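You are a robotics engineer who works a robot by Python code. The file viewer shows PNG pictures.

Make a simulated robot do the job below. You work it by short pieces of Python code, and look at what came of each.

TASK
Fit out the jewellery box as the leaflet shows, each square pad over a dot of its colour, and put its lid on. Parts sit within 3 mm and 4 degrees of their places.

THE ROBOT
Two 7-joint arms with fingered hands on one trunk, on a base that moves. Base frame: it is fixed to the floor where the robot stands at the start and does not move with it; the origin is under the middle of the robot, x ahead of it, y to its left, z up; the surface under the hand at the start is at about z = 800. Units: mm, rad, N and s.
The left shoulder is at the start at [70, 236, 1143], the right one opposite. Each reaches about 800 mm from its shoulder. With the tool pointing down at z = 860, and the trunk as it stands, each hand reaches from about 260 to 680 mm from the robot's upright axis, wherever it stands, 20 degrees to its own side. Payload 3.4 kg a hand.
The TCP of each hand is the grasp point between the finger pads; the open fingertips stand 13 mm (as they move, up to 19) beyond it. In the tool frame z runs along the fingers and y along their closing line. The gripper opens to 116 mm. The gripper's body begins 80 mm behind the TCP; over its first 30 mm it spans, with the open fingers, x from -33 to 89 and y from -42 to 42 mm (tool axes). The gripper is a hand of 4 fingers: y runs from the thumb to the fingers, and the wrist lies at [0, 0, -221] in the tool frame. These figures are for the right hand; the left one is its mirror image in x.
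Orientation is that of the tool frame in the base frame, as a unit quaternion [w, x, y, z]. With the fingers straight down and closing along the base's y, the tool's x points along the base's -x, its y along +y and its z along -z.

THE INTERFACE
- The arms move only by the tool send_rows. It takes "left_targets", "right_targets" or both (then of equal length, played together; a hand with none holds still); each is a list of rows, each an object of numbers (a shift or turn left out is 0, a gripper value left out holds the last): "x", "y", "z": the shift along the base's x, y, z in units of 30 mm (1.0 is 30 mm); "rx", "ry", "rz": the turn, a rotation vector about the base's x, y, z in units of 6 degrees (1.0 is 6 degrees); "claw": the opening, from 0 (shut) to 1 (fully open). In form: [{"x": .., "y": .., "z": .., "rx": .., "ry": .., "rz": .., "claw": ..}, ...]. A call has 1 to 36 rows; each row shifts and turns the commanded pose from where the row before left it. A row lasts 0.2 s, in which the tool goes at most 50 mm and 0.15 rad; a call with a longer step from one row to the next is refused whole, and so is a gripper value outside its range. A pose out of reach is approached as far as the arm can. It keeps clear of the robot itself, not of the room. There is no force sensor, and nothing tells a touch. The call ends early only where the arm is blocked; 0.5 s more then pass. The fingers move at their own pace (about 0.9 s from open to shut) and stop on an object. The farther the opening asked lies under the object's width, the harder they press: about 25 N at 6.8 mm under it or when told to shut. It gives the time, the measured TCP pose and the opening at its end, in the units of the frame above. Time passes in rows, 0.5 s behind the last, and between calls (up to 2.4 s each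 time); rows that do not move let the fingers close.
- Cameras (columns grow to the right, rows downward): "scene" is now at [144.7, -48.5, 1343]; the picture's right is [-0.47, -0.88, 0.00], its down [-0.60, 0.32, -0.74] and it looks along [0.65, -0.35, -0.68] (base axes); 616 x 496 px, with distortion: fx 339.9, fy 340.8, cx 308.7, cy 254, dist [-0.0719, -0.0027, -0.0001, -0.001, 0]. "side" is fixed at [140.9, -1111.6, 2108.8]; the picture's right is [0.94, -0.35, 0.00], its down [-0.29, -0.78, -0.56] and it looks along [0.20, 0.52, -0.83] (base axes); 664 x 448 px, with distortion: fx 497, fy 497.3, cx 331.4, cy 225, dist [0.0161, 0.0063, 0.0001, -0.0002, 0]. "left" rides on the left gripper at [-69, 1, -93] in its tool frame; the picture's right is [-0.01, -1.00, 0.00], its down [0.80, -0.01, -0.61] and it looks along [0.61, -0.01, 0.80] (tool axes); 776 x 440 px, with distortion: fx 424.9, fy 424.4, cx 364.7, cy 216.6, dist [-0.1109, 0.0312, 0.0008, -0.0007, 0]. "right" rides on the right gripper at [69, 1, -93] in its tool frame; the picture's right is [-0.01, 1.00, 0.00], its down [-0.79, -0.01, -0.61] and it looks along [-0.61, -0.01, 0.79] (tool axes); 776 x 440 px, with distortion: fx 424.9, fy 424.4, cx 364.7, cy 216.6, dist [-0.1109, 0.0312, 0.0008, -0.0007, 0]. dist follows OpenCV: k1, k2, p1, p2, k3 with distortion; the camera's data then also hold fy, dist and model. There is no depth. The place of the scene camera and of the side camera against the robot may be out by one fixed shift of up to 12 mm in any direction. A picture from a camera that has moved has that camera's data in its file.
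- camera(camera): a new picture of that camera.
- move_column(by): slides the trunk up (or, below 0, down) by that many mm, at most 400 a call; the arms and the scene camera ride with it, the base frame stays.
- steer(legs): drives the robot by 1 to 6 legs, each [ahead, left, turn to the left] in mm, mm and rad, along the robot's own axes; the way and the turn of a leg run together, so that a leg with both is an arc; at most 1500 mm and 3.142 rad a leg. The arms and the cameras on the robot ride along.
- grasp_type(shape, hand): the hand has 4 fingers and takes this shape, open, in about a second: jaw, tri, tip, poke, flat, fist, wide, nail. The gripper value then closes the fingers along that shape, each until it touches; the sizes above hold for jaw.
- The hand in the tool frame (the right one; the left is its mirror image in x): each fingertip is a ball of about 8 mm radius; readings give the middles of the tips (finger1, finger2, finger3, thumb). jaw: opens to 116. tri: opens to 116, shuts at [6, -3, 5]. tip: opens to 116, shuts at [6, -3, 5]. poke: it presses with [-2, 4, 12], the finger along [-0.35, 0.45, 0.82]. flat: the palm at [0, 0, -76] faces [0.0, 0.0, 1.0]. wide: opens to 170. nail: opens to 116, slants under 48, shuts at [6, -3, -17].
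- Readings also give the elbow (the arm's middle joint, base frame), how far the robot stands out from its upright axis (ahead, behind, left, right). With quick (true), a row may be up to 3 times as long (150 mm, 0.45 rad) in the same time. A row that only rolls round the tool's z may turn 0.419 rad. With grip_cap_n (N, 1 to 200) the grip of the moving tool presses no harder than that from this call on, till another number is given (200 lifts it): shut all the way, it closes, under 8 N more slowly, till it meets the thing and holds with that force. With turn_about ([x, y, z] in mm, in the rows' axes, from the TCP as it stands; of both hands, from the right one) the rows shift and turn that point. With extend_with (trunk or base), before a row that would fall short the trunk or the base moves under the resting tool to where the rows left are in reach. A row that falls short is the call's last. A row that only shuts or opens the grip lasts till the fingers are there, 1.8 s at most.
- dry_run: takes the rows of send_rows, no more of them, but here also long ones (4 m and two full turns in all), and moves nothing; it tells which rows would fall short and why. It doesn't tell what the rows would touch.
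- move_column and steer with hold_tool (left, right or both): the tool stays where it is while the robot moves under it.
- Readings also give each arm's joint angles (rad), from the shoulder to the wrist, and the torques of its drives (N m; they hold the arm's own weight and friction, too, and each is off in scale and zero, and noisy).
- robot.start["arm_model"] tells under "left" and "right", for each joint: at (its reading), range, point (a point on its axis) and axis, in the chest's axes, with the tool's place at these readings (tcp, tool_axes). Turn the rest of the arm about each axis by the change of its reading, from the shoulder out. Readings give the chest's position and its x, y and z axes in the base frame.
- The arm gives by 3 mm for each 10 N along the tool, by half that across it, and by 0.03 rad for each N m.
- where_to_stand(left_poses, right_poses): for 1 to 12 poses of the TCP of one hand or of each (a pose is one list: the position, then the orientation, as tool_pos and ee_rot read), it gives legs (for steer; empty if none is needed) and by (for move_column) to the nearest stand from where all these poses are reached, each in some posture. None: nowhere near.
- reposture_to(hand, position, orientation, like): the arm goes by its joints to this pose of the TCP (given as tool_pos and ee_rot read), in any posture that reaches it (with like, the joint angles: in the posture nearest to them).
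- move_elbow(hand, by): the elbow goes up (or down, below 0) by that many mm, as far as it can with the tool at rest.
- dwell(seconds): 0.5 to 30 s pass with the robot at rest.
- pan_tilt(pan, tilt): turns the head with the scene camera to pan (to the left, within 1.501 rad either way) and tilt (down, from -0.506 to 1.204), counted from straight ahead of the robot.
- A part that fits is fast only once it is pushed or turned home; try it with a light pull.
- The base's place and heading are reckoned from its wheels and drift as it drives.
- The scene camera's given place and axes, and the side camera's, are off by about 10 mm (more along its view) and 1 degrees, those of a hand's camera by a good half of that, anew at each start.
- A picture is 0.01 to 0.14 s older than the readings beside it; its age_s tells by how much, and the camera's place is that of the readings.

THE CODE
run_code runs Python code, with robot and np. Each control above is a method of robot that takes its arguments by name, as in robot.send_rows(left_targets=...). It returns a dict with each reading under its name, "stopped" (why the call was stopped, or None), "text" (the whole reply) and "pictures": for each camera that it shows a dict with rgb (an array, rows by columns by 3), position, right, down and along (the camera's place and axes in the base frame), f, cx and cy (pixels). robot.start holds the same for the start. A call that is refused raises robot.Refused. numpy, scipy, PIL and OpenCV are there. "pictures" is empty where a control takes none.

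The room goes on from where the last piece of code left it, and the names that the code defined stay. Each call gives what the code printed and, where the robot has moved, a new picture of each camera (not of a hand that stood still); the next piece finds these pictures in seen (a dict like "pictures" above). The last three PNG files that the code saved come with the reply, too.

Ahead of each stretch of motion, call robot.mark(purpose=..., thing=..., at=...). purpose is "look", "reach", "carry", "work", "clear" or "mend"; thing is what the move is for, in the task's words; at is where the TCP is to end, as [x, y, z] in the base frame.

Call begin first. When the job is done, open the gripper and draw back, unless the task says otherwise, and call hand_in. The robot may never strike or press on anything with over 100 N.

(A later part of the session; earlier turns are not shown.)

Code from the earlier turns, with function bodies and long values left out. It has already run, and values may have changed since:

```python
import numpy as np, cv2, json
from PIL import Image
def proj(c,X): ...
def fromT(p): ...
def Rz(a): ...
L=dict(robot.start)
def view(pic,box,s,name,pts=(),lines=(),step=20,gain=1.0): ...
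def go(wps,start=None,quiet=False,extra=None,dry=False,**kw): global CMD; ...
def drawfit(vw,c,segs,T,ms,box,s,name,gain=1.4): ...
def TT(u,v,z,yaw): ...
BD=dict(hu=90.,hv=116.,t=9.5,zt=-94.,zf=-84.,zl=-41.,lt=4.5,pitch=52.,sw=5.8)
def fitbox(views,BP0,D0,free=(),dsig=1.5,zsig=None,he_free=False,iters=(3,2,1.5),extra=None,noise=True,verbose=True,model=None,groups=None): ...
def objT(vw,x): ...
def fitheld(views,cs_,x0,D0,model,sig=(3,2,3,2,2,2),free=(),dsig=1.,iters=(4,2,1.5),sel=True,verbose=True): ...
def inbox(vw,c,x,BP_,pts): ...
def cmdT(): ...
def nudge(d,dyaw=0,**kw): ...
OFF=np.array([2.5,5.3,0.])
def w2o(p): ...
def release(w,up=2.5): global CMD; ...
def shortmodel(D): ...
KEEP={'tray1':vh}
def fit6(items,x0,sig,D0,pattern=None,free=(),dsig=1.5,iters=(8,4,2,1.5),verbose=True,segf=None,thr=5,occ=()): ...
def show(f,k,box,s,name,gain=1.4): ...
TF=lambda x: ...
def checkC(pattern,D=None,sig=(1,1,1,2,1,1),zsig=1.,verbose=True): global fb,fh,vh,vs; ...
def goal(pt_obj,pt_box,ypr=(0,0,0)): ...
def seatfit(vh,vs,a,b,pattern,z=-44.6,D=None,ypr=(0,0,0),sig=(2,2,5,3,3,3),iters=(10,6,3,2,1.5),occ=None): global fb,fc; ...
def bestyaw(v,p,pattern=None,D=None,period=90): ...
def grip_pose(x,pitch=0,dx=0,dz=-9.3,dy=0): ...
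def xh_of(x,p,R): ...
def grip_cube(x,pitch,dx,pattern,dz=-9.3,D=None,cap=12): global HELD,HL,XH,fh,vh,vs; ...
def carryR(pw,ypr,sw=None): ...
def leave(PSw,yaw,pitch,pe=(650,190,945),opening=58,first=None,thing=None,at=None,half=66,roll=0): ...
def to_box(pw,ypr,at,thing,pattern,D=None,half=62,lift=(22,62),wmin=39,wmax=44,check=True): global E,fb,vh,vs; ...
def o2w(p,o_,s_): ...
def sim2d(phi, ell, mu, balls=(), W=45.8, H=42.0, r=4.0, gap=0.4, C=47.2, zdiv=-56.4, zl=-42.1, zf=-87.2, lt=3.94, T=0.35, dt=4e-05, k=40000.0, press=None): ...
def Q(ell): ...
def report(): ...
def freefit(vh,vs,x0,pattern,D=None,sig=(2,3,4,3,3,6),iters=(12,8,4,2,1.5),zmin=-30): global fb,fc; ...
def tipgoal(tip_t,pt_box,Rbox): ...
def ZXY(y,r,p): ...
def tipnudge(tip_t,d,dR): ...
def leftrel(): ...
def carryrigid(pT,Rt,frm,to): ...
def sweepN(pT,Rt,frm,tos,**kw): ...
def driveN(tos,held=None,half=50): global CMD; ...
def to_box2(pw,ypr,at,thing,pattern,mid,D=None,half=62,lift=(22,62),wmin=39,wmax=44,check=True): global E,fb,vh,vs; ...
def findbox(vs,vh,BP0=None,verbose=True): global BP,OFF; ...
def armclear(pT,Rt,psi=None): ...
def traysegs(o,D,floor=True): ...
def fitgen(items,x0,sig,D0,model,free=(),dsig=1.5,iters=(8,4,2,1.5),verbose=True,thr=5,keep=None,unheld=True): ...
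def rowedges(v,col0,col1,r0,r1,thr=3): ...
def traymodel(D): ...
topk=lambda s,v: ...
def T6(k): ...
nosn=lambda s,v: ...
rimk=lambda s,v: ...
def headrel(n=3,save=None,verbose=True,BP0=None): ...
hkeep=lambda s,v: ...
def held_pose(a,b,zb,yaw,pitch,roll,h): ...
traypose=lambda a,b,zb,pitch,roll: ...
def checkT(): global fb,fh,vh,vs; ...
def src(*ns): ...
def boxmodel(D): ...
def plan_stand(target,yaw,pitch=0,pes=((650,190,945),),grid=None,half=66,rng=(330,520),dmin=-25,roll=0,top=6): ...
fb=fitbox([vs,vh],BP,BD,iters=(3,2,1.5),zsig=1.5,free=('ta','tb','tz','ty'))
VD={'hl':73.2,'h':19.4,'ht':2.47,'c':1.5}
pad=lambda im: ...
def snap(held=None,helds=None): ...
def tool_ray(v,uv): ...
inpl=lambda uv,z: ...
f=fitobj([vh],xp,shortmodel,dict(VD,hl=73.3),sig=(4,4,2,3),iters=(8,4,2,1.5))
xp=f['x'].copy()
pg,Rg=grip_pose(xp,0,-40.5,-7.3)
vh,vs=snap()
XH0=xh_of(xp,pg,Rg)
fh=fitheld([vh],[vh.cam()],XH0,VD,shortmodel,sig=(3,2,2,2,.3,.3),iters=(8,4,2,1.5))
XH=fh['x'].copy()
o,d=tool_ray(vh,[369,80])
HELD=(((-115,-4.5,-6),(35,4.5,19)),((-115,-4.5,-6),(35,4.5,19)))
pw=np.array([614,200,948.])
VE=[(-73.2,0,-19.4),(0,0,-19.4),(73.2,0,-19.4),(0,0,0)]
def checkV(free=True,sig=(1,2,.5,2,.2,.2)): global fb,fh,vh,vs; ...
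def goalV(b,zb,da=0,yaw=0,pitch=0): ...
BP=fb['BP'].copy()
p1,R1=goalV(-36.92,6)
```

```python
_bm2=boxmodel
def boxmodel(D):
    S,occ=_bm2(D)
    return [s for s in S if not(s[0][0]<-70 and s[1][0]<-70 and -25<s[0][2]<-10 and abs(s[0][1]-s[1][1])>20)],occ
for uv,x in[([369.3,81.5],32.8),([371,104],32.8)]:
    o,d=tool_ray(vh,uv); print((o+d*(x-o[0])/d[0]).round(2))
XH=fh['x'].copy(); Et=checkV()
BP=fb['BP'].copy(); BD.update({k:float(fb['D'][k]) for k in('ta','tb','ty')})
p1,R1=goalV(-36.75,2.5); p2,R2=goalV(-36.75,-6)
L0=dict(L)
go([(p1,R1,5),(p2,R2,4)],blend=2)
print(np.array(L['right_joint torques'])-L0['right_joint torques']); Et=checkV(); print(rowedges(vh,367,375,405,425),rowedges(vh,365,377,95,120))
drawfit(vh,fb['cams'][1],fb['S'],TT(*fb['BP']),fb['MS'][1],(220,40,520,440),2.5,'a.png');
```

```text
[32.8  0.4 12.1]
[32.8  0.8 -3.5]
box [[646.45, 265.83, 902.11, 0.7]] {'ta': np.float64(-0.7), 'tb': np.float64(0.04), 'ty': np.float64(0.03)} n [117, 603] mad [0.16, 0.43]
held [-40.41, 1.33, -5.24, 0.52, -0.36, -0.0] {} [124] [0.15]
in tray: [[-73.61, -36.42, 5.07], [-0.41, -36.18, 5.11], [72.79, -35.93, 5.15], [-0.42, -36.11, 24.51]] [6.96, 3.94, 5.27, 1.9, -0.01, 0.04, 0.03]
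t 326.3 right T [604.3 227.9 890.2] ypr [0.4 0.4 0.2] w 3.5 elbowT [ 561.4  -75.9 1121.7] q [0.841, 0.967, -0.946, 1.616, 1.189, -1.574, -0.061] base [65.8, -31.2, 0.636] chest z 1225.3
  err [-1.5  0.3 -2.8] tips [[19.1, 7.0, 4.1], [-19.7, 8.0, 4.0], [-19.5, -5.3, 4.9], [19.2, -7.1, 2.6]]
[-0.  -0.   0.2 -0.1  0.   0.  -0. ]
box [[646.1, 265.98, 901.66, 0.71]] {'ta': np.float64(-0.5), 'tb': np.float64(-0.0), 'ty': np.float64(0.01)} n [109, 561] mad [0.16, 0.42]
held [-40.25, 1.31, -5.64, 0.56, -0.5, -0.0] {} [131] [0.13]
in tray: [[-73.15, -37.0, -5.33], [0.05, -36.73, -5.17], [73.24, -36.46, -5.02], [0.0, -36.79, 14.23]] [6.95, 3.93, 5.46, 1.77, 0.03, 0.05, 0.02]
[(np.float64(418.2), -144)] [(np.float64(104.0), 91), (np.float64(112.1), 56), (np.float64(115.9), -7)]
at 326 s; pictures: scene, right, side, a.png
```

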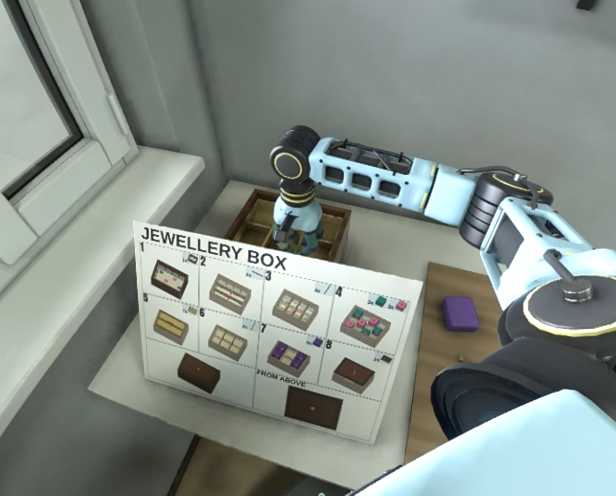

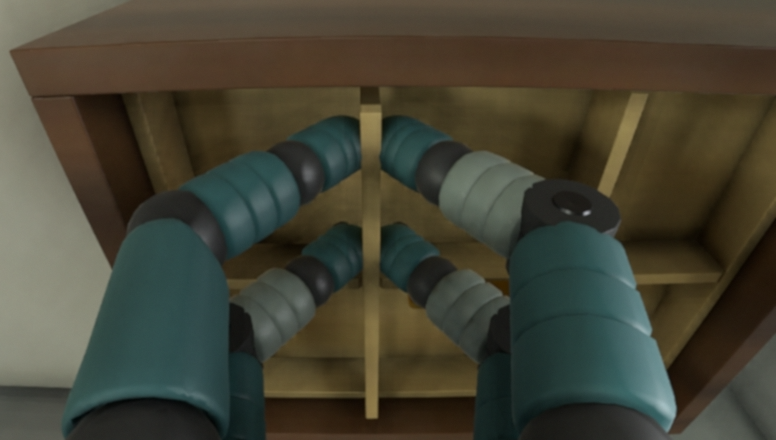

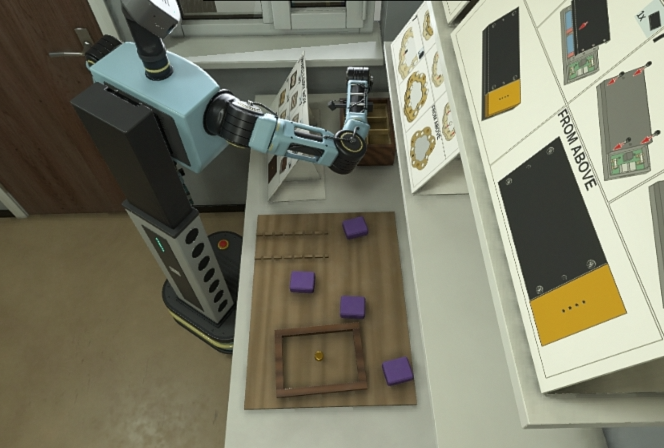

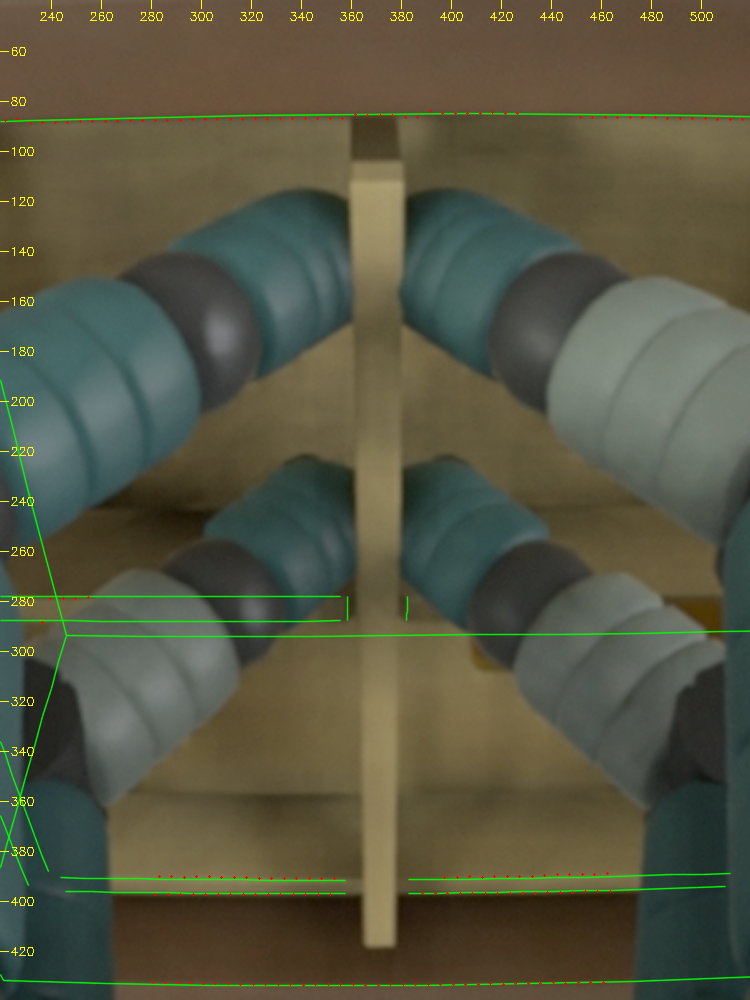

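```python
XH=fh['x'].copy()
p1,R1=goalV(-36.85,-9,da=-.1); p2,R2=goalV(-36.85,-19.4,da=-.1)
L0=dict(L)
go([(p1,R1,4),(p2,R2,4)],blend=2)
print(np.array(L['right_joint torques'])-L0['right_joint torques']); Et=checkV(sig=(1,2,1,2,1,.2)); print(rowedges(vh,367,375,405,435),rowedges(vh,365,377,95,120))
drawfit(vh,fb['cams'][1],fb['S'],TT(*fb['BP']),fb['MS'][1],(220,40,520,440),2.5,'a.png');
```

```text
t 327.6 right T [606.7 228.4 875.5] ypr [0.1 0.6 0.1] w 3.5 elbowT [ 563.2  -76.5 1115.2] q [0.822, 0.958, -0.955, 1.597, 1.175, -1.546, -0.063] base [65.8, -31.2, 0.636] chest z 1225.3
  err [ 1.1  0.7 -3.4] tips [[19.1, 7.0, 4.1], [-19.7, 8.0, 4.0], [-19.5, -5.3, 4.9], [19.2, -7.1, 2.6]]
[-0.4  0.5 -0.5 -0.1 -0.1 -0.1 -0. ]
box [[645.92, 266.34, 900.62, 0.69]] {'ta': np.float64(-0.77), 'tb': np.float64(-0.1), 'ty': np.float64(0.08)} n [100, 380] mad [0.21, 0.3]
held [-40.25, 1.28, -5.44, 0.61, -0.64, -0.0] {} [114] [0.12]
in tray: [[-72.86, -37.05, -18.71], [0.34, -37.16, -18.58], [73.54, -37.28, -18.44], [0.3, -37.22, 0.82]] [6.57, 4.43, 4.98, 1.72, -0.03, -0.09, -0.01]
[(np.float64(412.4), -7), (np.float64(423.6), -112), (np.float64(427.9), 8)] [(np.float64(105.6), -8), (np.float64(112.1), 58)]
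at 328 s; pictures: scene, right, side, a.png
```

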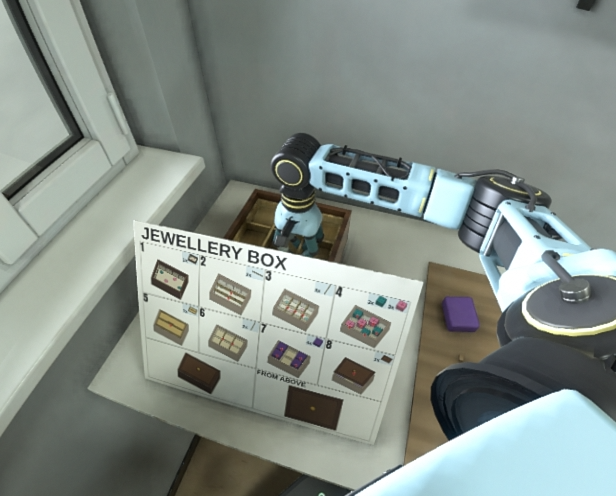

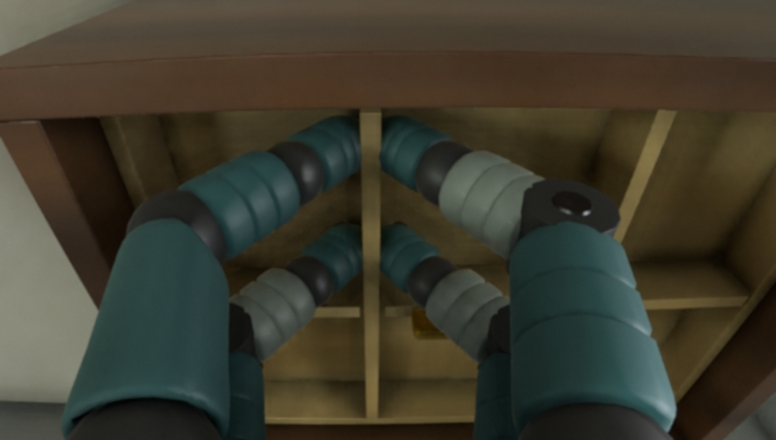

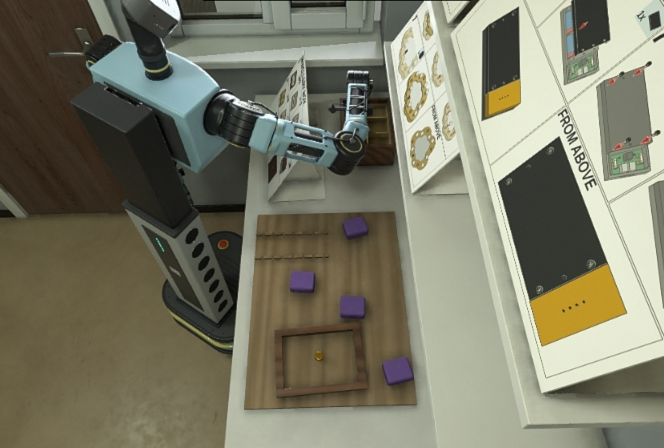

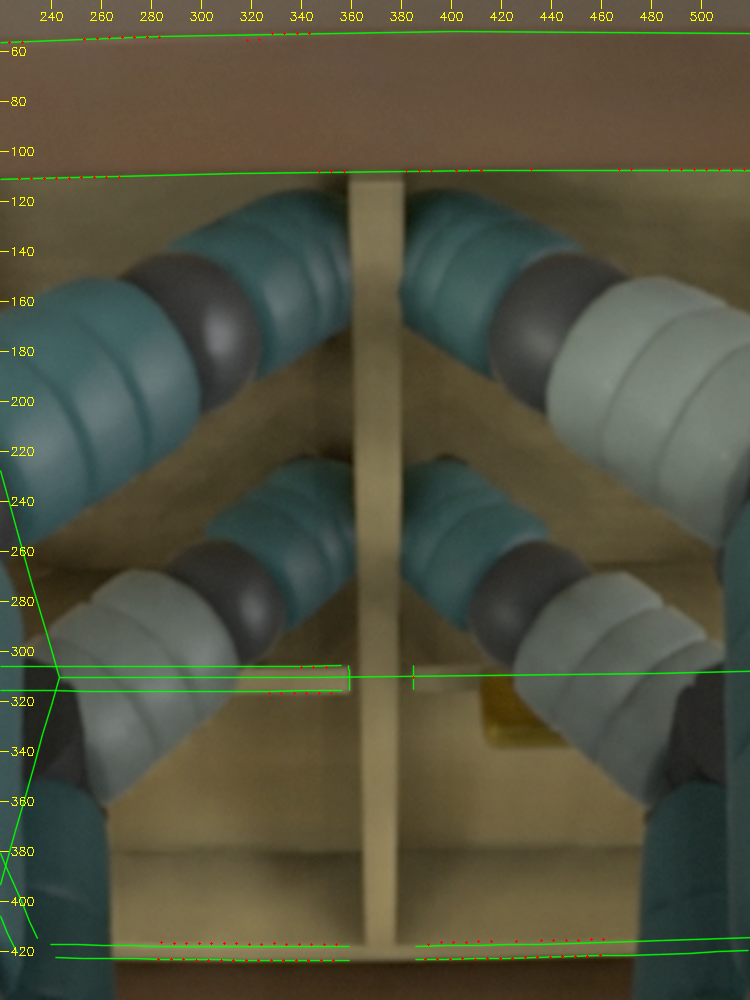

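```python
robot.mark(purpose='work',thing='tray divider',at=[float(q) for q in fromT(cmdT()+[0,0,-2.2])])
L0=dict(L); nudge([0,0,-2.2],v=3)
print(np.array(L['right_joint torques'])-L0['right_joint torques']); Et=checkV(sig=(.3,2,.5,2,.3,.2)); print(rowedges(vh,367,375,405,435),rowedges(vh,330,350,405,435),rowedges(vh,365,377,95,120))
drawfit(vh,fb['cams'][1],fb['S'],TT(*fb['BP']),fb['MS'][1],(220,40,520,440),2.5,'a.png');
view(vs.pic,(255,325,320,385),12,'b.png',step=0);
```

```text
t 328.1 right T [606.5 228.4 875.1] ypr [-0.1  0.5  0.1] w 3.0 elbowT [ 561.2  -77.2 1114.6] q [0.82, 0.956, -0.955, 1.593, 1.175, -1.543, -0.063] base [65.8, -31.2, 0.636] chest z 1224.6
  err [ 0.9  0.7 -1.6] tips [[19.1, 7.0, 4.1], [-19.7, 8.0, 4.0], [-19.5, -5.3, 4.9], [19.2, -7.1, 2.6]]
[-1.1 -1.7 -1.3 -0.6  0.1  0.1 -0. ]
box [[645.39, 268.81, 902.55, 0.57]] {'ta': np.float64(-0.66), 'tb': np.float64(0.08), 'ty': np.float64(0.07)} n [101, 82] mad [0.18, 0.14]
held [-40.25, 1.23, -5.51, 0.78, -0.52, -0.0] {} [115] [0.12]
in tray: [[-72.4, -40.04, -22.65], [0.8, -39.97, -22.59], [74.0, -39.9, -22.53], [0.78, -40.04, -3.19]] [5.5, 2.77, 3.64, 1.15, 0.09, 0.0, -0.03]
[(np.float64(412.6), -9), (np.float64(416.0), -13), (np.float64(418.9), 15), (np.float64(424.6), -112), (np.float64(429.7), 8)] [(np.float64(418.0), 33), (np.float64(424.8), -132), (np.float64(429.9), 8)] [(np.float64(107.1), -13), (np.float64(112.9), 40)]
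at 328 s; pictures: scene, side, a.png, b.png
```

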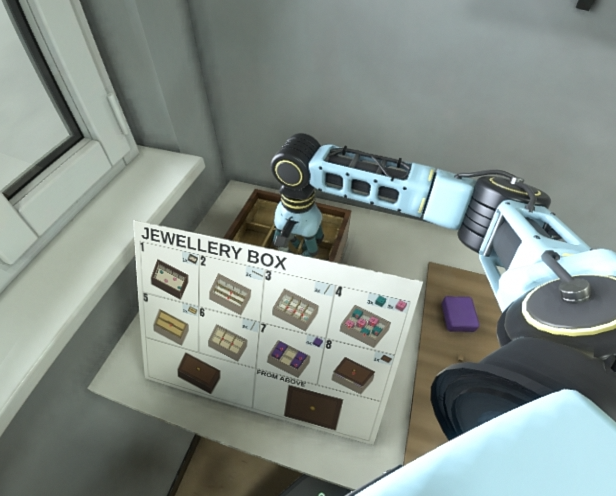

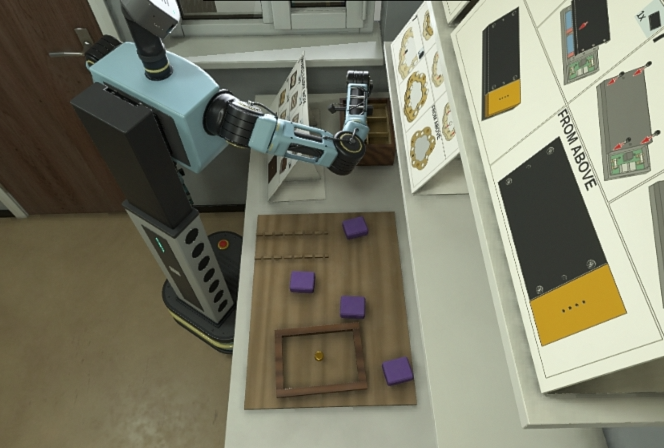

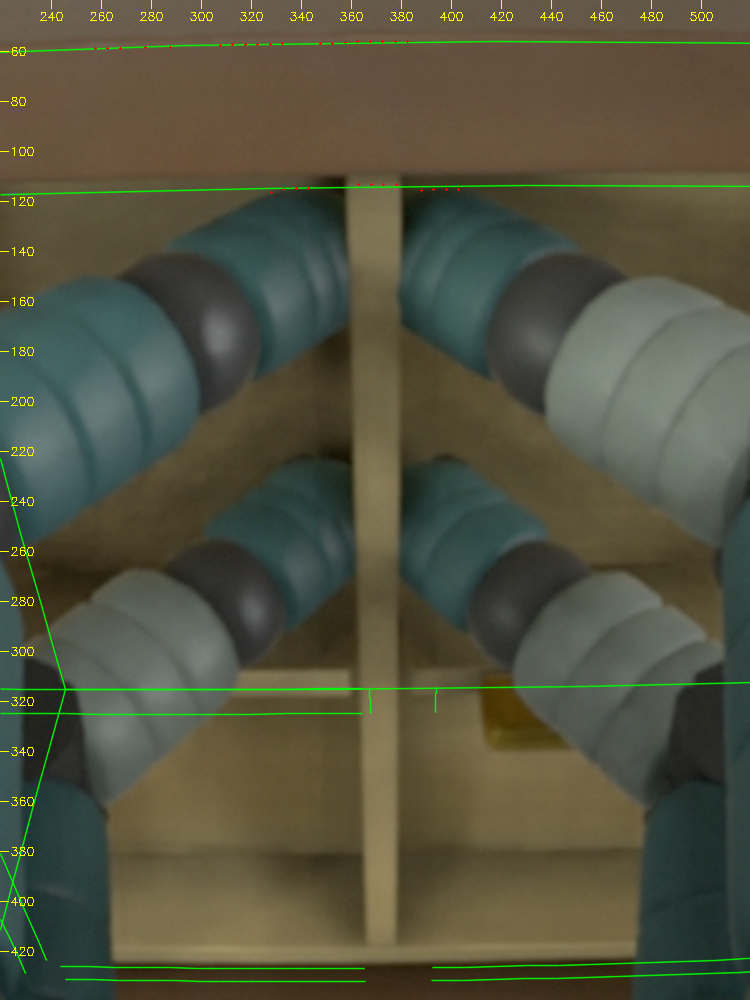

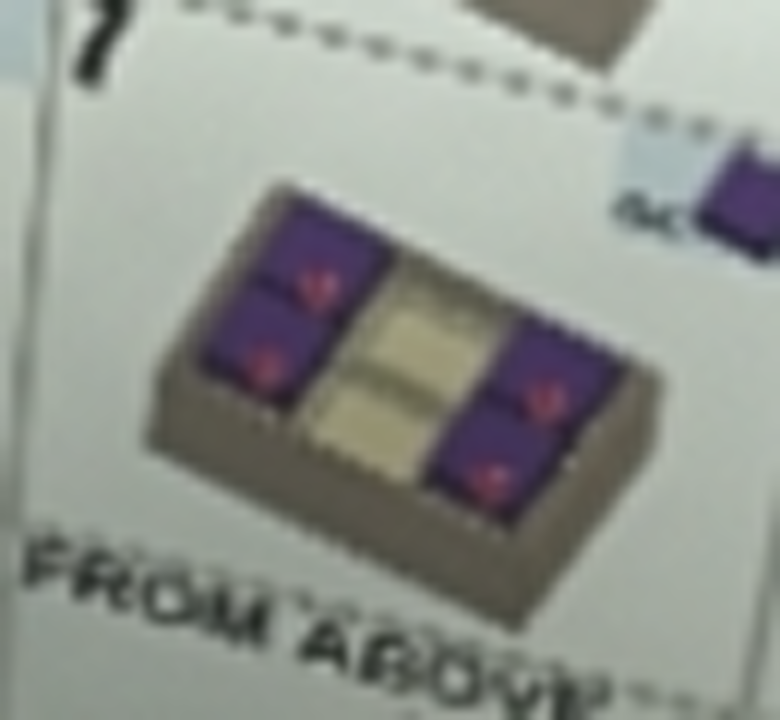

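```python
import copy
def chroma(v):
    w=copy.copy(v); im=v.im.astype(float); q=(im[...,2]-im[...,1])/(im.sum(2)+20)*700; w.im=np.repeat(q[...,None],3,2).astype(v.im.dtype if v.im.dtype!=np.uint8 else float); return w
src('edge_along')
va,vb,vc=KEEP['T1a'],KEEP['T1b'],KEEP['T1c']
PD={'hx':34.5,'hy':29.,'h':25.,'r':5.}
g=fit6([(chroma(v),v.cam(),TF) for v in(va,vb,vc)],np.r_[439,-310,836,-3.4],[5,5,4,8],PD,free=('hx','hy','h','r'),dsig=3,iters=(10,6,3,2))
g=fit6([(v,v.cam(),TF) for v in(va,vb,vc)],g['x'],[5,5,4,8],g['D'],free=('hx','hy','h','r'),dsig=3,iters=(2,1.5))
A_=drawfit(va,va.cam(),g['S'][0],TF(g['x']),g['MS'][0],(140,0,340,160),4,None); B_=drawfit(vb,vb.cam(),g['S'][1],TF(g['x']),g['MS'][1],(0,0,320,80),4,None)
Image.fromarray(np.vstack([np.pad(A_,((0,0),(0,480),(0,0))),B_])).save('a.png')
# second pad, seen obliquely
o_,s_=KEEP['T1a_off']; p0=Rz(np.radians(o_[2]))@(np.array([580+o_[0],-395+o_[1],836])-[s_[0],s_[1],0])+[s_[0],s_[1],0]
g2=fit6([(chroma(v),v.cam(),TF) for v in(va,vb,vc)],np.r_[p0,-3],[8,8,4,8],g['D'],iters=(20,12,6,3,2))
g2=fit6([(v,v.cam(),TF) for v in(va,vb,vc)],g2['x'],[8,8,4,8],g['D'],free=('hx','hy','h','r'),dsig=3,iters=(3,2,1.5))
show(g2,2,(470,120,776,360),4,'b.png')
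```

```text
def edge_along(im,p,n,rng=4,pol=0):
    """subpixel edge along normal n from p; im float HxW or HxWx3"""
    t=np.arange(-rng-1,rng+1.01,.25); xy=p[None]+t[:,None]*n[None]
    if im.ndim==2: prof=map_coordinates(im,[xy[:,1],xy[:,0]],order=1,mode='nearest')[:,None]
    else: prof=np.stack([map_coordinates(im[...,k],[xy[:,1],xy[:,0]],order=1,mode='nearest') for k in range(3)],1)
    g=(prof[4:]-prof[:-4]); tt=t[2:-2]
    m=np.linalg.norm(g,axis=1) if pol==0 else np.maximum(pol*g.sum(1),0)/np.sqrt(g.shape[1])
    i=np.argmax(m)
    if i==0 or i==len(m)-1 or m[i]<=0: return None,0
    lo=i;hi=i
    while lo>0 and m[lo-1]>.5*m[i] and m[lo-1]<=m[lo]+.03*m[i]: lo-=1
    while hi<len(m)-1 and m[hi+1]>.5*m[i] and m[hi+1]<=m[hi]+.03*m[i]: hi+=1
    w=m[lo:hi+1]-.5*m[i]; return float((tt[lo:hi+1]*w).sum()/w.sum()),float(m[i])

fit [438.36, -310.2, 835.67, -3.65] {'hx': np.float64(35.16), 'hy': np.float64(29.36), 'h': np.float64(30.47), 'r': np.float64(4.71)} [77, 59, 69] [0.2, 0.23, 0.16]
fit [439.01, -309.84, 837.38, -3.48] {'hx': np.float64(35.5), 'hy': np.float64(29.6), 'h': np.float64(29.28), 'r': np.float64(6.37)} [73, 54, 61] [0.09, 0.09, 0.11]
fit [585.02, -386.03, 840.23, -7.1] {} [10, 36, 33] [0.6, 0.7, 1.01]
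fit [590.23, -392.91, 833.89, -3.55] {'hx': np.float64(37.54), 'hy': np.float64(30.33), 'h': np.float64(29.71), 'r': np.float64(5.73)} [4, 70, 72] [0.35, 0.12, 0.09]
at 328 s; pictures: a.png, b.png
```

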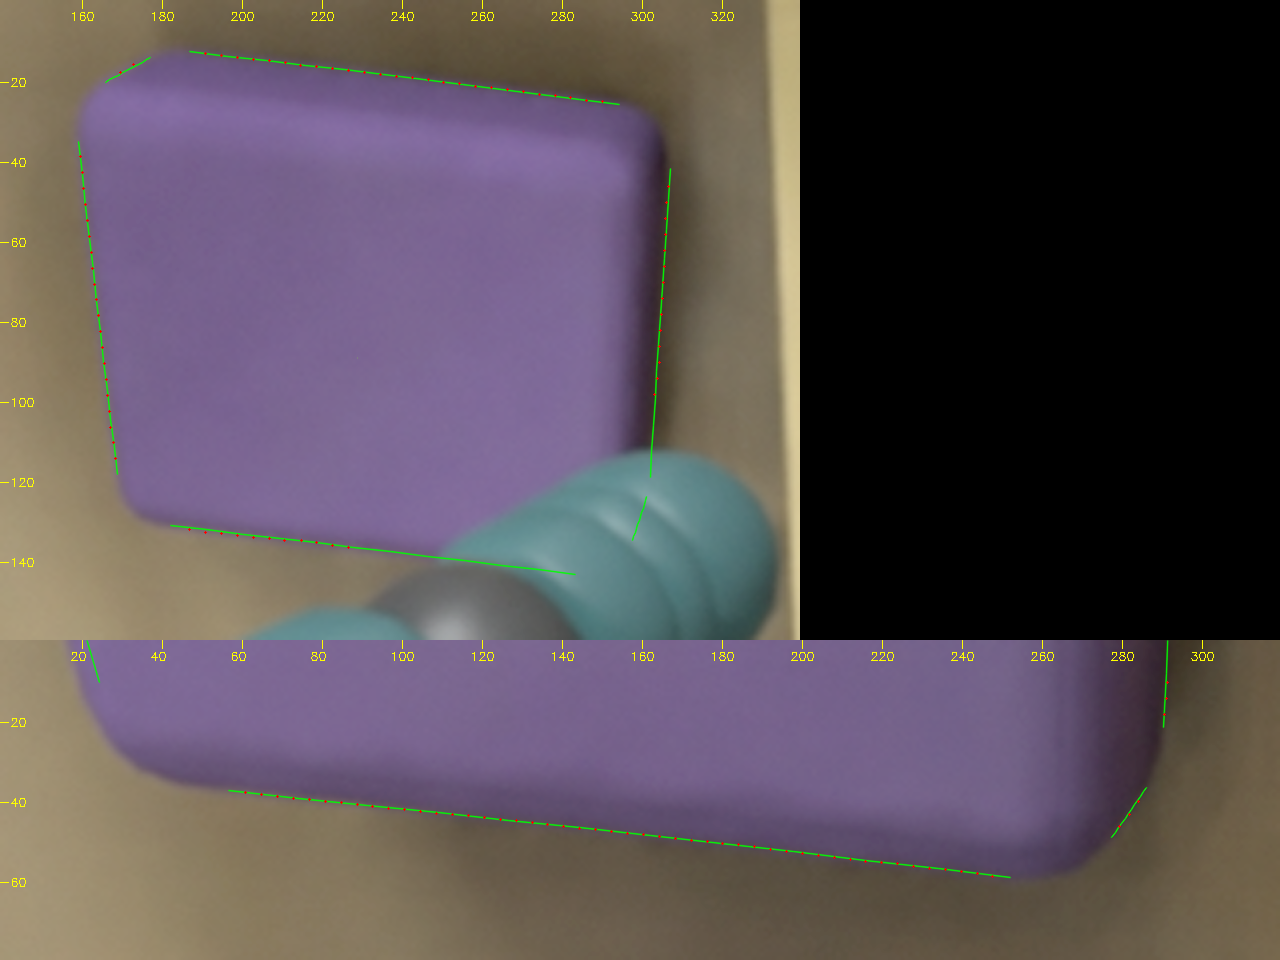

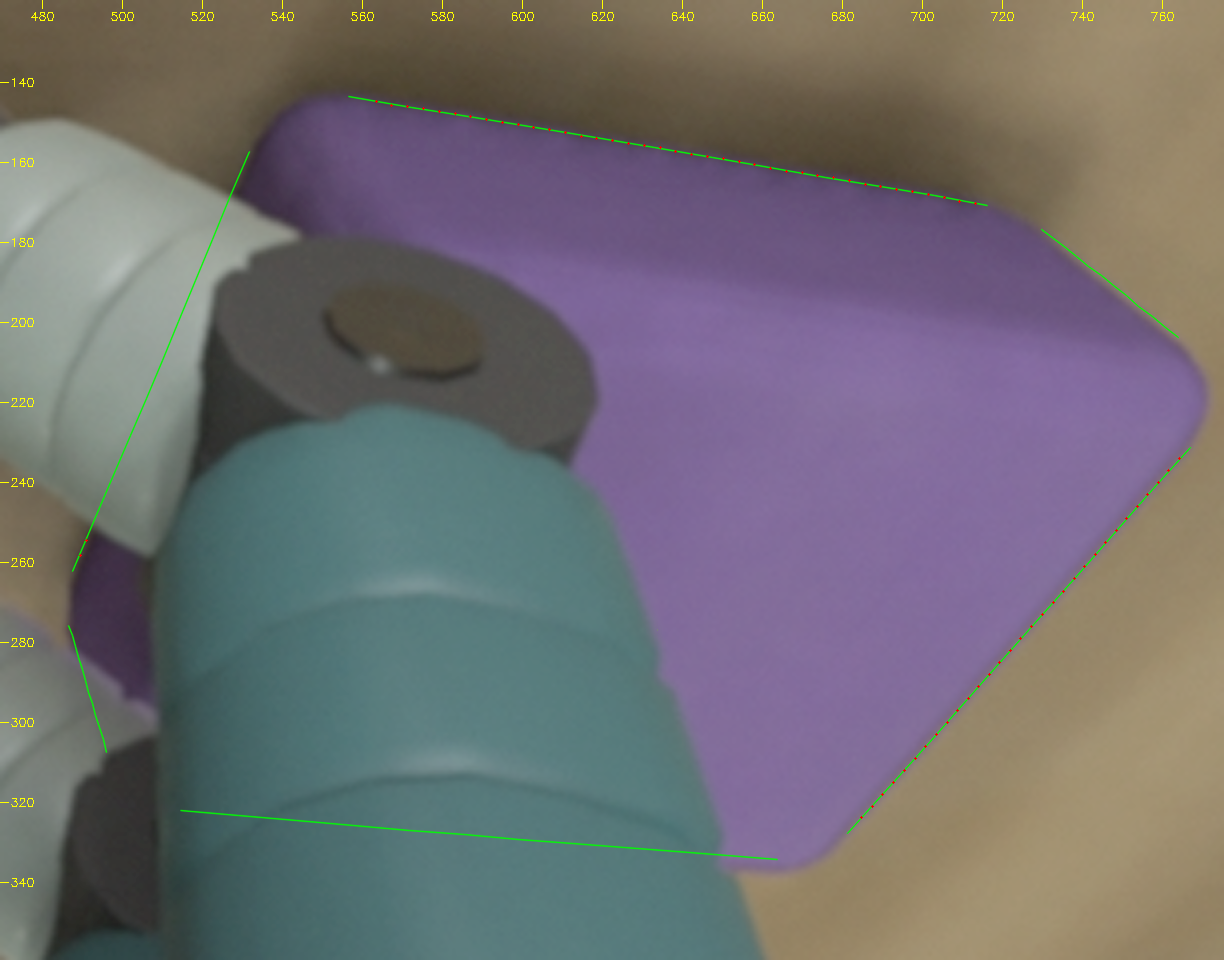

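```python
PD={'hx':35.0,'hy':29.3,'h':27.,'r':5.7}
P1=np.array([598,-135,838.]);P2=np.array([434,-322,838.]);P3=np.array([582,-400,838.]);P4=np.array([700,-595,838.])
G=[(u,v,p) for u in(15,30,45,60) for v in(-60,-45,-30,-15) for p in(20,25,30,35)]
o=plan_stand(P1,14.4,pes=((620,200,945),(605,215,945),(600,190,945)),grid=G,half=66,rng=(340,520),top=10)
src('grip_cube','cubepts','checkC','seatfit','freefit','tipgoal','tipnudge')
```

```text
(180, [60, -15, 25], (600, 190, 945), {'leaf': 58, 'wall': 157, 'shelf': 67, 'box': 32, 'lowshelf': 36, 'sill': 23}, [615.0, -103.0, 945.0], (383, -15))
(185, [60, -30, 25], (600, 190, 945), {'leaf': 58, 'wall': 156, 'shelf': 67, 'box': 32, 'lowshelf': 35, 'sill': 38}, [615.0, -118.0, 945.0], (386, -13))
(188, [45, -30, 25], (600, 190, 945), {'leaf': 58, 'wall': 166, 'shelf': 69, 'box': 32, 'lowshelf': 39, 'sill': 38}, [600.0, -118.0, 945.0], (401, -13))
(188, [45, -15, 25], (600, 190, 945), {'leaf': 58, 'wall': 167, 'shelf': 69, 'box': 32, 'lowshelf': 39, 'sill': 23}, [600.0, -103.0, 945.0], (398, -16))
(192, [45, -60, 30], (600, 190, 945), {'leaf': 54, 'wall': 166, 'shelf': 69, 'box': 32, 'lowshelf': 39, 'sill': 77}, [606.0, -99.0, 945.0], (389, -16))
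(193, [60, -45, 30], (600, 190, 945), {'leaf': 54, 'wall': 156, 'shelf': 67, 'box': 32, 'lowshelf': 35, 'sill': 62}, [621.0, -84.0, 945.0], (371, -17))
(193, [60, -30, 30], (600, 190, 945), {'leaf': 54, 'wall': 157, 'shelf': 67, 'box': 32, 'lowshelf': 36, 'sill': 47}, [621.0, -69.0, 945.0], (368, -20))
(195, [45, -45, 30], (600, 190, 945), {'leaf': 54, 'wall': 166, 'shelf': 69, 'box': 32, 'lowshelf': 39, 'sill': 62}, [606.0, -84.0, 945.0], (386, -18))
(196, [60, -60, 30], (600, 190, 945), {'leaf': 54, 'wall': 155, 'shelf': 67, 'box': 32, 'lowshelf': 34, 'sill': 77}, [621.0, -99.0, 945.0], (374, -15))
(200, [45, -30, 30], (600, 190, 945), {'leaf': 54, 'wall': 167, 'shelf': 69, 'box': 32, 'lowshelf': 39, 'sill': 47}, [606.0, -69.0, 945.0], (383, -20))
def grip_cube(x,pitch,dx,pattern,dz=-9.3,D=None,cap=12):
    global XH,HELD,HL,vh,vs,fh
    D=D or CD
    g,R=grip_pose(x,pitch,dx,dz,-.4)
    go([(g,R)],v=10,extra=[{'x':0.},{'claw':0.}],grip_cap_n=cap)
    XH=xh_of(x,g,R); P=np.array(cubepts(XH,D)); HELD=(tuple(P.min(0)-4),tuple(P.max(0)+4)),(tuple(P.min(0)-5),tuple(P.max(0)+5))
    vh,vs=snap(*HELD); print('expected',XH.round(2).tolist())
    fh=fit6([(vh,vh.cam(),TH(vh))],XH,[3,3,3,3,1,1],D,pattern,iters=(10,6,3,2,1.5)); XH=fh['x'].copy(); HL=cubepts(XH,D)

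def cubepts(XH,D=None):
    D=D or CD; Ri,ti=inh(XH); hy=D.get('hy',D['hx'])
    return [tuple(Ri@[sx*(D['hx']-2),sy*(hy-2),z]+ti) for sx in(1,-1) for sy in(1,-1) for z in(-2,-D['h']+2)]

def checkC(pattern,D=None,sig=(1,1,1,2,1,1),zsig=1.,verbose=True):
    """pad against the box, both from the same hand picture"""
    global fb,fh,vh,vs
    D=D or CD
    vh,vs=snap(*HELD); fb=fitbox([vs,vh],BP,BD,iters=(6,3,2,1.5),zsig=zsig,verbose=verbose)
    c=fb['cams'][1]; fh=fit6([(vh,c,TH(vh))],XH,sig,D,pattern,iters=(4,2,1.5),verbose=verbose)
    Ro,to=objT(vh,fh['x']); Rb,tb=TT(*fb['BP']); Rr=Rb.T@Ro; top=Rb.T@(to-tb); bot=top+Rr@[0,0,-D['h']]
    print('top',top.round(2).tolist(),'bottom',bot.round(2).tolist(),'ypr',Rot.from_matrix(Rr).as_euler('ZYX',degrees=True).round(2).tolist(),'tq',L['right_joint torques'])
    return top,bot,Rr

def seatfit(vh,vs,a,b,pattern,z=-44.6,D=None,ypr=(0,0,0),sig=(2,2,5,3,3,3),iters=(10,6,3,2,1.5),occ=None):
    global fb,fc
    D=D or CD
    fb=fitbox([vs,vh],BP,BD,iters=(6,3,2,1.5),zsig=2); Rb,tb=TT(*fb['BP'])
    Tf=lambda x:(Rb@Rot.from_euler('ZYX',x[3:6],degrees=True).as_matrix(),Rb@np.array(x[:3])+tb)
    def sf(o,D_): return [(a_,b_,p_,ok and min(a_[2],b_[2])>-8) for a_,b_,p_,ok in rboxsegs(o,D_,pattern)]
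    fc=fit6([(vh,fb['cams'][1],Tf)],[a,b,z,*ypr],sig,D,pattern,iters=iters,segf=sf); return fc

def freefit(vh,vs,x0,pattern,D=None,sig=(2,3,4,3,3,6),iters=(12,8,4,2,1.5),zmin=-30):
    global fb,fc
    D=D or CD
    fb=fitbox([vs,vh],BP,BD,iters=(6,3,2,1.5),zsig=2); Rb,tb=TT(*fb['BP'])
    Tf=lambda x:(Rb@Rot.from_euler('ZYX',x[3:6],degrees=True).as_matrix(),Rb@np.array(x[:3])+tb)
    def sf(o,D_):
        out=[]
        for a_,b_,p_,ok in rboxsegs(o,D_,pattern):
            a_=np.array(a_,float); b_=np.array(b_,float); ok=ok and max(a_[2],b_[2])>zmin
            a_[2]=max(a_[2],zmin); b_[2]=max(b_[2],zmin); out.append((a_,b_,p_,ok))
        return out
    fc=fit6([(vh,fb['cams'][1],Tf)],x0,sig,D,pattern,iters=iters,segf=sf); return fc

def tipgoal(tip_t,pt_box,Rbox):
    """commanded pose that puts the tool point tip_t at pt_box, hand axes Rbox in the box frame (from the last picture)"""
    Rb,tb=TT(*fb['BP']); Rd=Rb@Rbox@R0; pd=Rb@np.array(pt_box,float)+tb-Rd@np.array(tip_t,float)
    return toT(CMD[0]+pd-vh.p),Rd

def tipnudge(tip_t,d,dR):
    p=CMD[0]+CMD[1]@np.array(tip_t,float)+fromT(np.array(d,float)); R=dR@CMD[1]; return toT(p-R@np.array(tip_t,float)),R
at 328 s; pictures: none, as the robot has not moved
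```

```python
TDIV=[1,-1]; pe=(598,190,945); PSw=[30,-40,25]
robot.mark(purpose='clear',thing='tray divider',at=[float(q) for q in fromT(np.array(pe,float))])
release(12,1.8); HELD=(None,None); HL=None
vh,vs=snap(); KEEP['V2rel']=vh; print(rowedges(vh,367,375,405,435),rowedges(vh,330,350,405,435))
vs=leave(PSw,14.4,0,pe=pe,opening=74,thing='purple pad',at=P1,half=70)
vh,vs=snap(); KEEP['P1a']=vh; print(cmdT())
def padfit(views,x0,D=None,free=(),sig=(8,8,.5,6),first=(20,12,6,3,2),dsig=1.5):
    D=D or PD
    g=fit6([(chroma(v),v.cam(),TF) for v in views],x0,sig,D,iters=first,verbose=False)
    return fit6([(v,v.cam(),TF) for v in views],np.r_[g['x'][:2],x0[2] if sig[2]<1 else g['x'][2],g['x'][3]],sig,D,free=free,dsig=dsig,iters=(2.5,2,1.5))
g=padfit([vh],np.r_[w2o(P1)+[0,0,2],13+OFF[2]],free=('hx','hy'))
q=proj(vh.cam(),fromT(g['x'][:3])).ravel().astype(int); show(g,0,(max(q[0]-130,0),0,q[0]+130,260),4,'a.png')
```

```text
width 11.0
[(np.float64(409.3), -8), (np.float64(414.3), -9), (np.float64(419.2), 22), (np.float64(422.4), -20), (np.float64(426.1), -109), (np.float64(430.5), 8)] [(np.float64(408.7), 6), (np.float64(415.2), 8), (np.float64(419.3), 21), (np.float64(426.3), -107), (np.float64(430.9), 8)]
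plan {'leaf': 56, 'wall': 175, 'shelf': 71, 'box': 32, 'lowshelf': 39, 'sill': 48} [ 583.2 -126.7  945. ] (417, -12)
t 331.8 right T [598.1 192.  942.3] ypr [44.8  0.7 -0.3] w 74.1 elbowT [ 572.4 -109.9 1149.8] q [0.869, 1.134, -0.909, 1.817, 1.307, -1.653, -0.777] base [65.8, -31.2, 0.636] chest z 1225.1
  err [ 0.1  2.  -2.7] tips [[18.7, 45.1, 5.4], [-19.7, 45.3, 4.1], [-18.5, -44.9, 4.6], [19.2, -45.1, 5.1]]
sweep {'leaf': 56, 'wall': 175, 'shelf': 71, 'box': 32, 'lowshelf': 39, 'sill': 48}
t 333.8 right T [ 586.7 -125.5  942.1] ypr [14.3  0.6 -0.3] w 74.1 elbowT [ 409.8 -373.5 1149.4] q [0.869, 1.133, -0.909, 1.815, 1.307, -1.651, -0.777] base [18.0, -46.8, 0.108] chest z 1224.5
stand [ 33.2 -37.6  26.6]
  err [ 0.7  7.3 -2.9]
OFF [-5.2, 0.53, 2.24, 0.02] 158 mad 0.19
[ 586.7 -125.5  945. ]
fit [600.3, -117.86, 840.0, 16.41] {'hx': np.float64(34.79), 'hy': np.float64(29.22)} [89] [0.1]
at 334 s; pictures: scene, right, left, side, a.png
```

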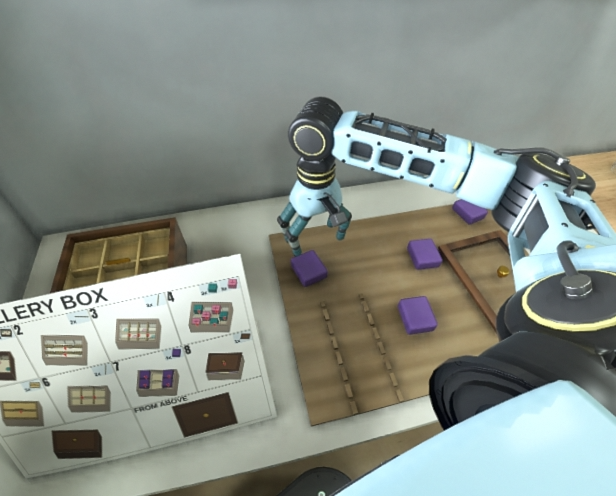

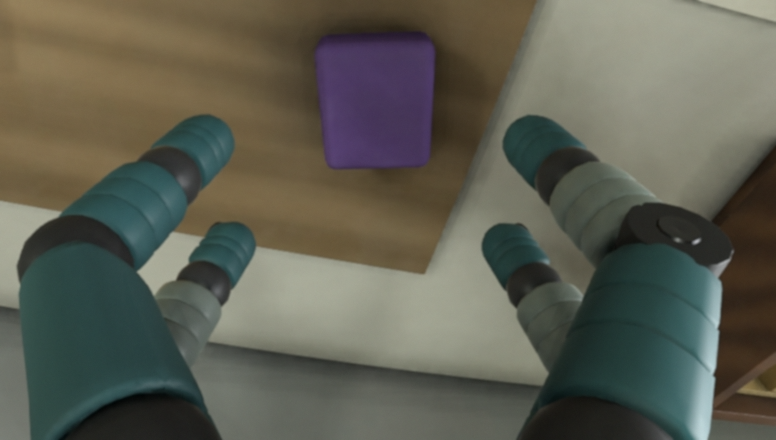

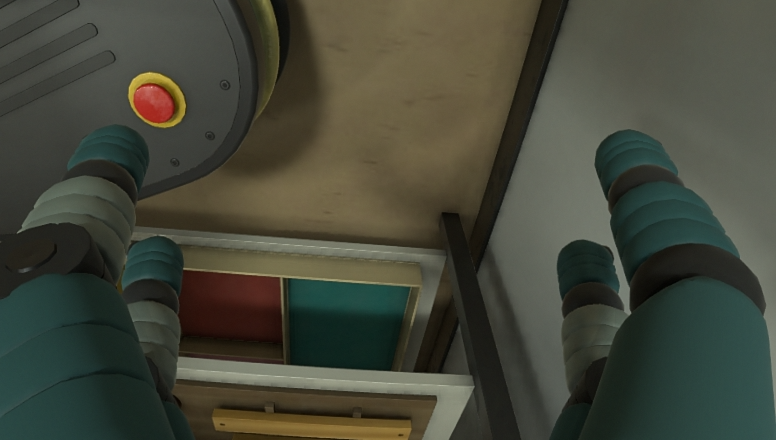

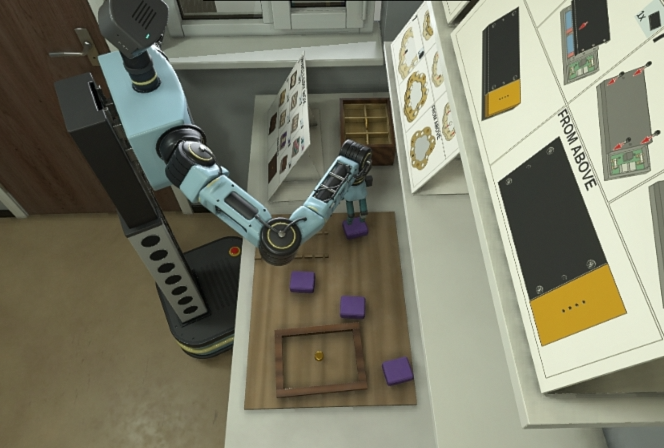

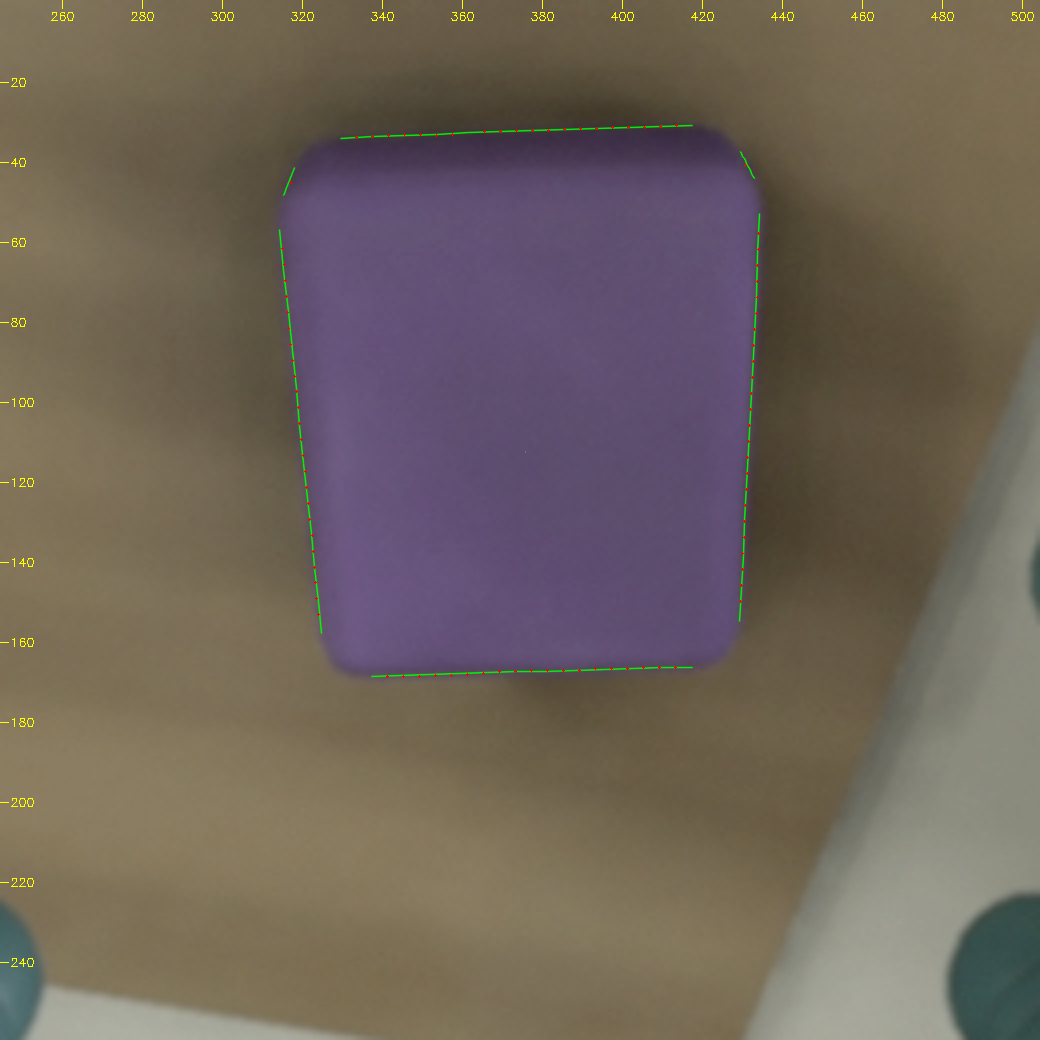

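```python
xp=g['x'].copy(); xp[2]=839
pg,Rg=grip_pose(xp,0,0,-5.5); print(pg)
go([(pg+[0,0,19],Rg)],v=36,claw=70/116)
vh,vs=snap(); KEEP['P1b']=vh
g1=padfit([vh],xp,free=('hx','hy'),first=(12,6,3,2))
for z in(836,838,840,842):
    for v in (KEEP['P1a'],vh): fit6([(v,v.cam(),TF)],np.r_[g1['x'][:2],z,g1['x'][3]],[5,5,.01,3],dict(PD,h=z-813.2,hx=34.79*(1044-z+3)/(1044-840+3),hy=29.22*(1044-z+3)/(1044-840+3)),free=('hx','hy'),iters=(5,3,2,1.5),dsig=3)
show(g1,0,(230,0,510,280),4,'a.png')
```

```text
[ 600.3 -117.9  838.3]
t 335.1 right T [ 597.4 -117.9  854.2] ypr [16.5  0.8 -0.4] w 70.2 elbowT [ 411.9 -353.5 1118.4] q [0.773, 1.018, -0.99, 1.639, 1.178, -1.484, -0.871] base [18.0, -46.8, 0.108] chest z 1224.1
  err [-2.9 -0.  -3.1] tips [[18.7, 42.9, 4.7], [-19.2, 43.6, 5.8], [-19.7, -43.0, 4.9], [19.3, -43.1, 4.2]]
fit [603.03, -118.15, 839.05, 16.29] {'hx': np.float64(35.1), 'hy': np.float64(29.37)} [140] [0.11]
fit [603.62, -116.88, 836.0, 16.36] {'hx': np.float64(33.65), 'hy': np.float64(29.79)} [86] [0.13]
fit [604.18, -117.84, 836.0, 16.3] {'hx': np.float64(36.62), 'hy': np.float64(30.11)} [138] [0.1]
fit [603.07, -117.05, 838.0, 16.37] {'hx': np.float64(33.07), 'hy': np.float64(29.51)} [84] [0.11]
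fit [603.32, -118.07, 838.0, 16.29] {'hx': np.float64(35.73), 'hy': np.float64(29.63)} [139] [0.1]
fit [602.52, -117.22, 840.0, 16.37] {'hx': np.float64(32.49), 'hy': np.float64(29.24)} [84] [0.12]
fit [602.47, -118.3, 840.0, 16.29] {'hx': np.float64(34.84), 'hy': np.float64(29.15)} [140] [0.11]
fit [601.96, -117.39, 842.0, 16.39] {'hx': np.float64(31.92), 'hy': np.float64(28.96)} [82] [0.13]
fit [601.6, -118.54, 842.0, 16.28] {'hx': np.float64(33.96), 'hy': np.float64(28.68)} [138] [0.1]
at 335 s; pictures: scene, right, side, a.png
```

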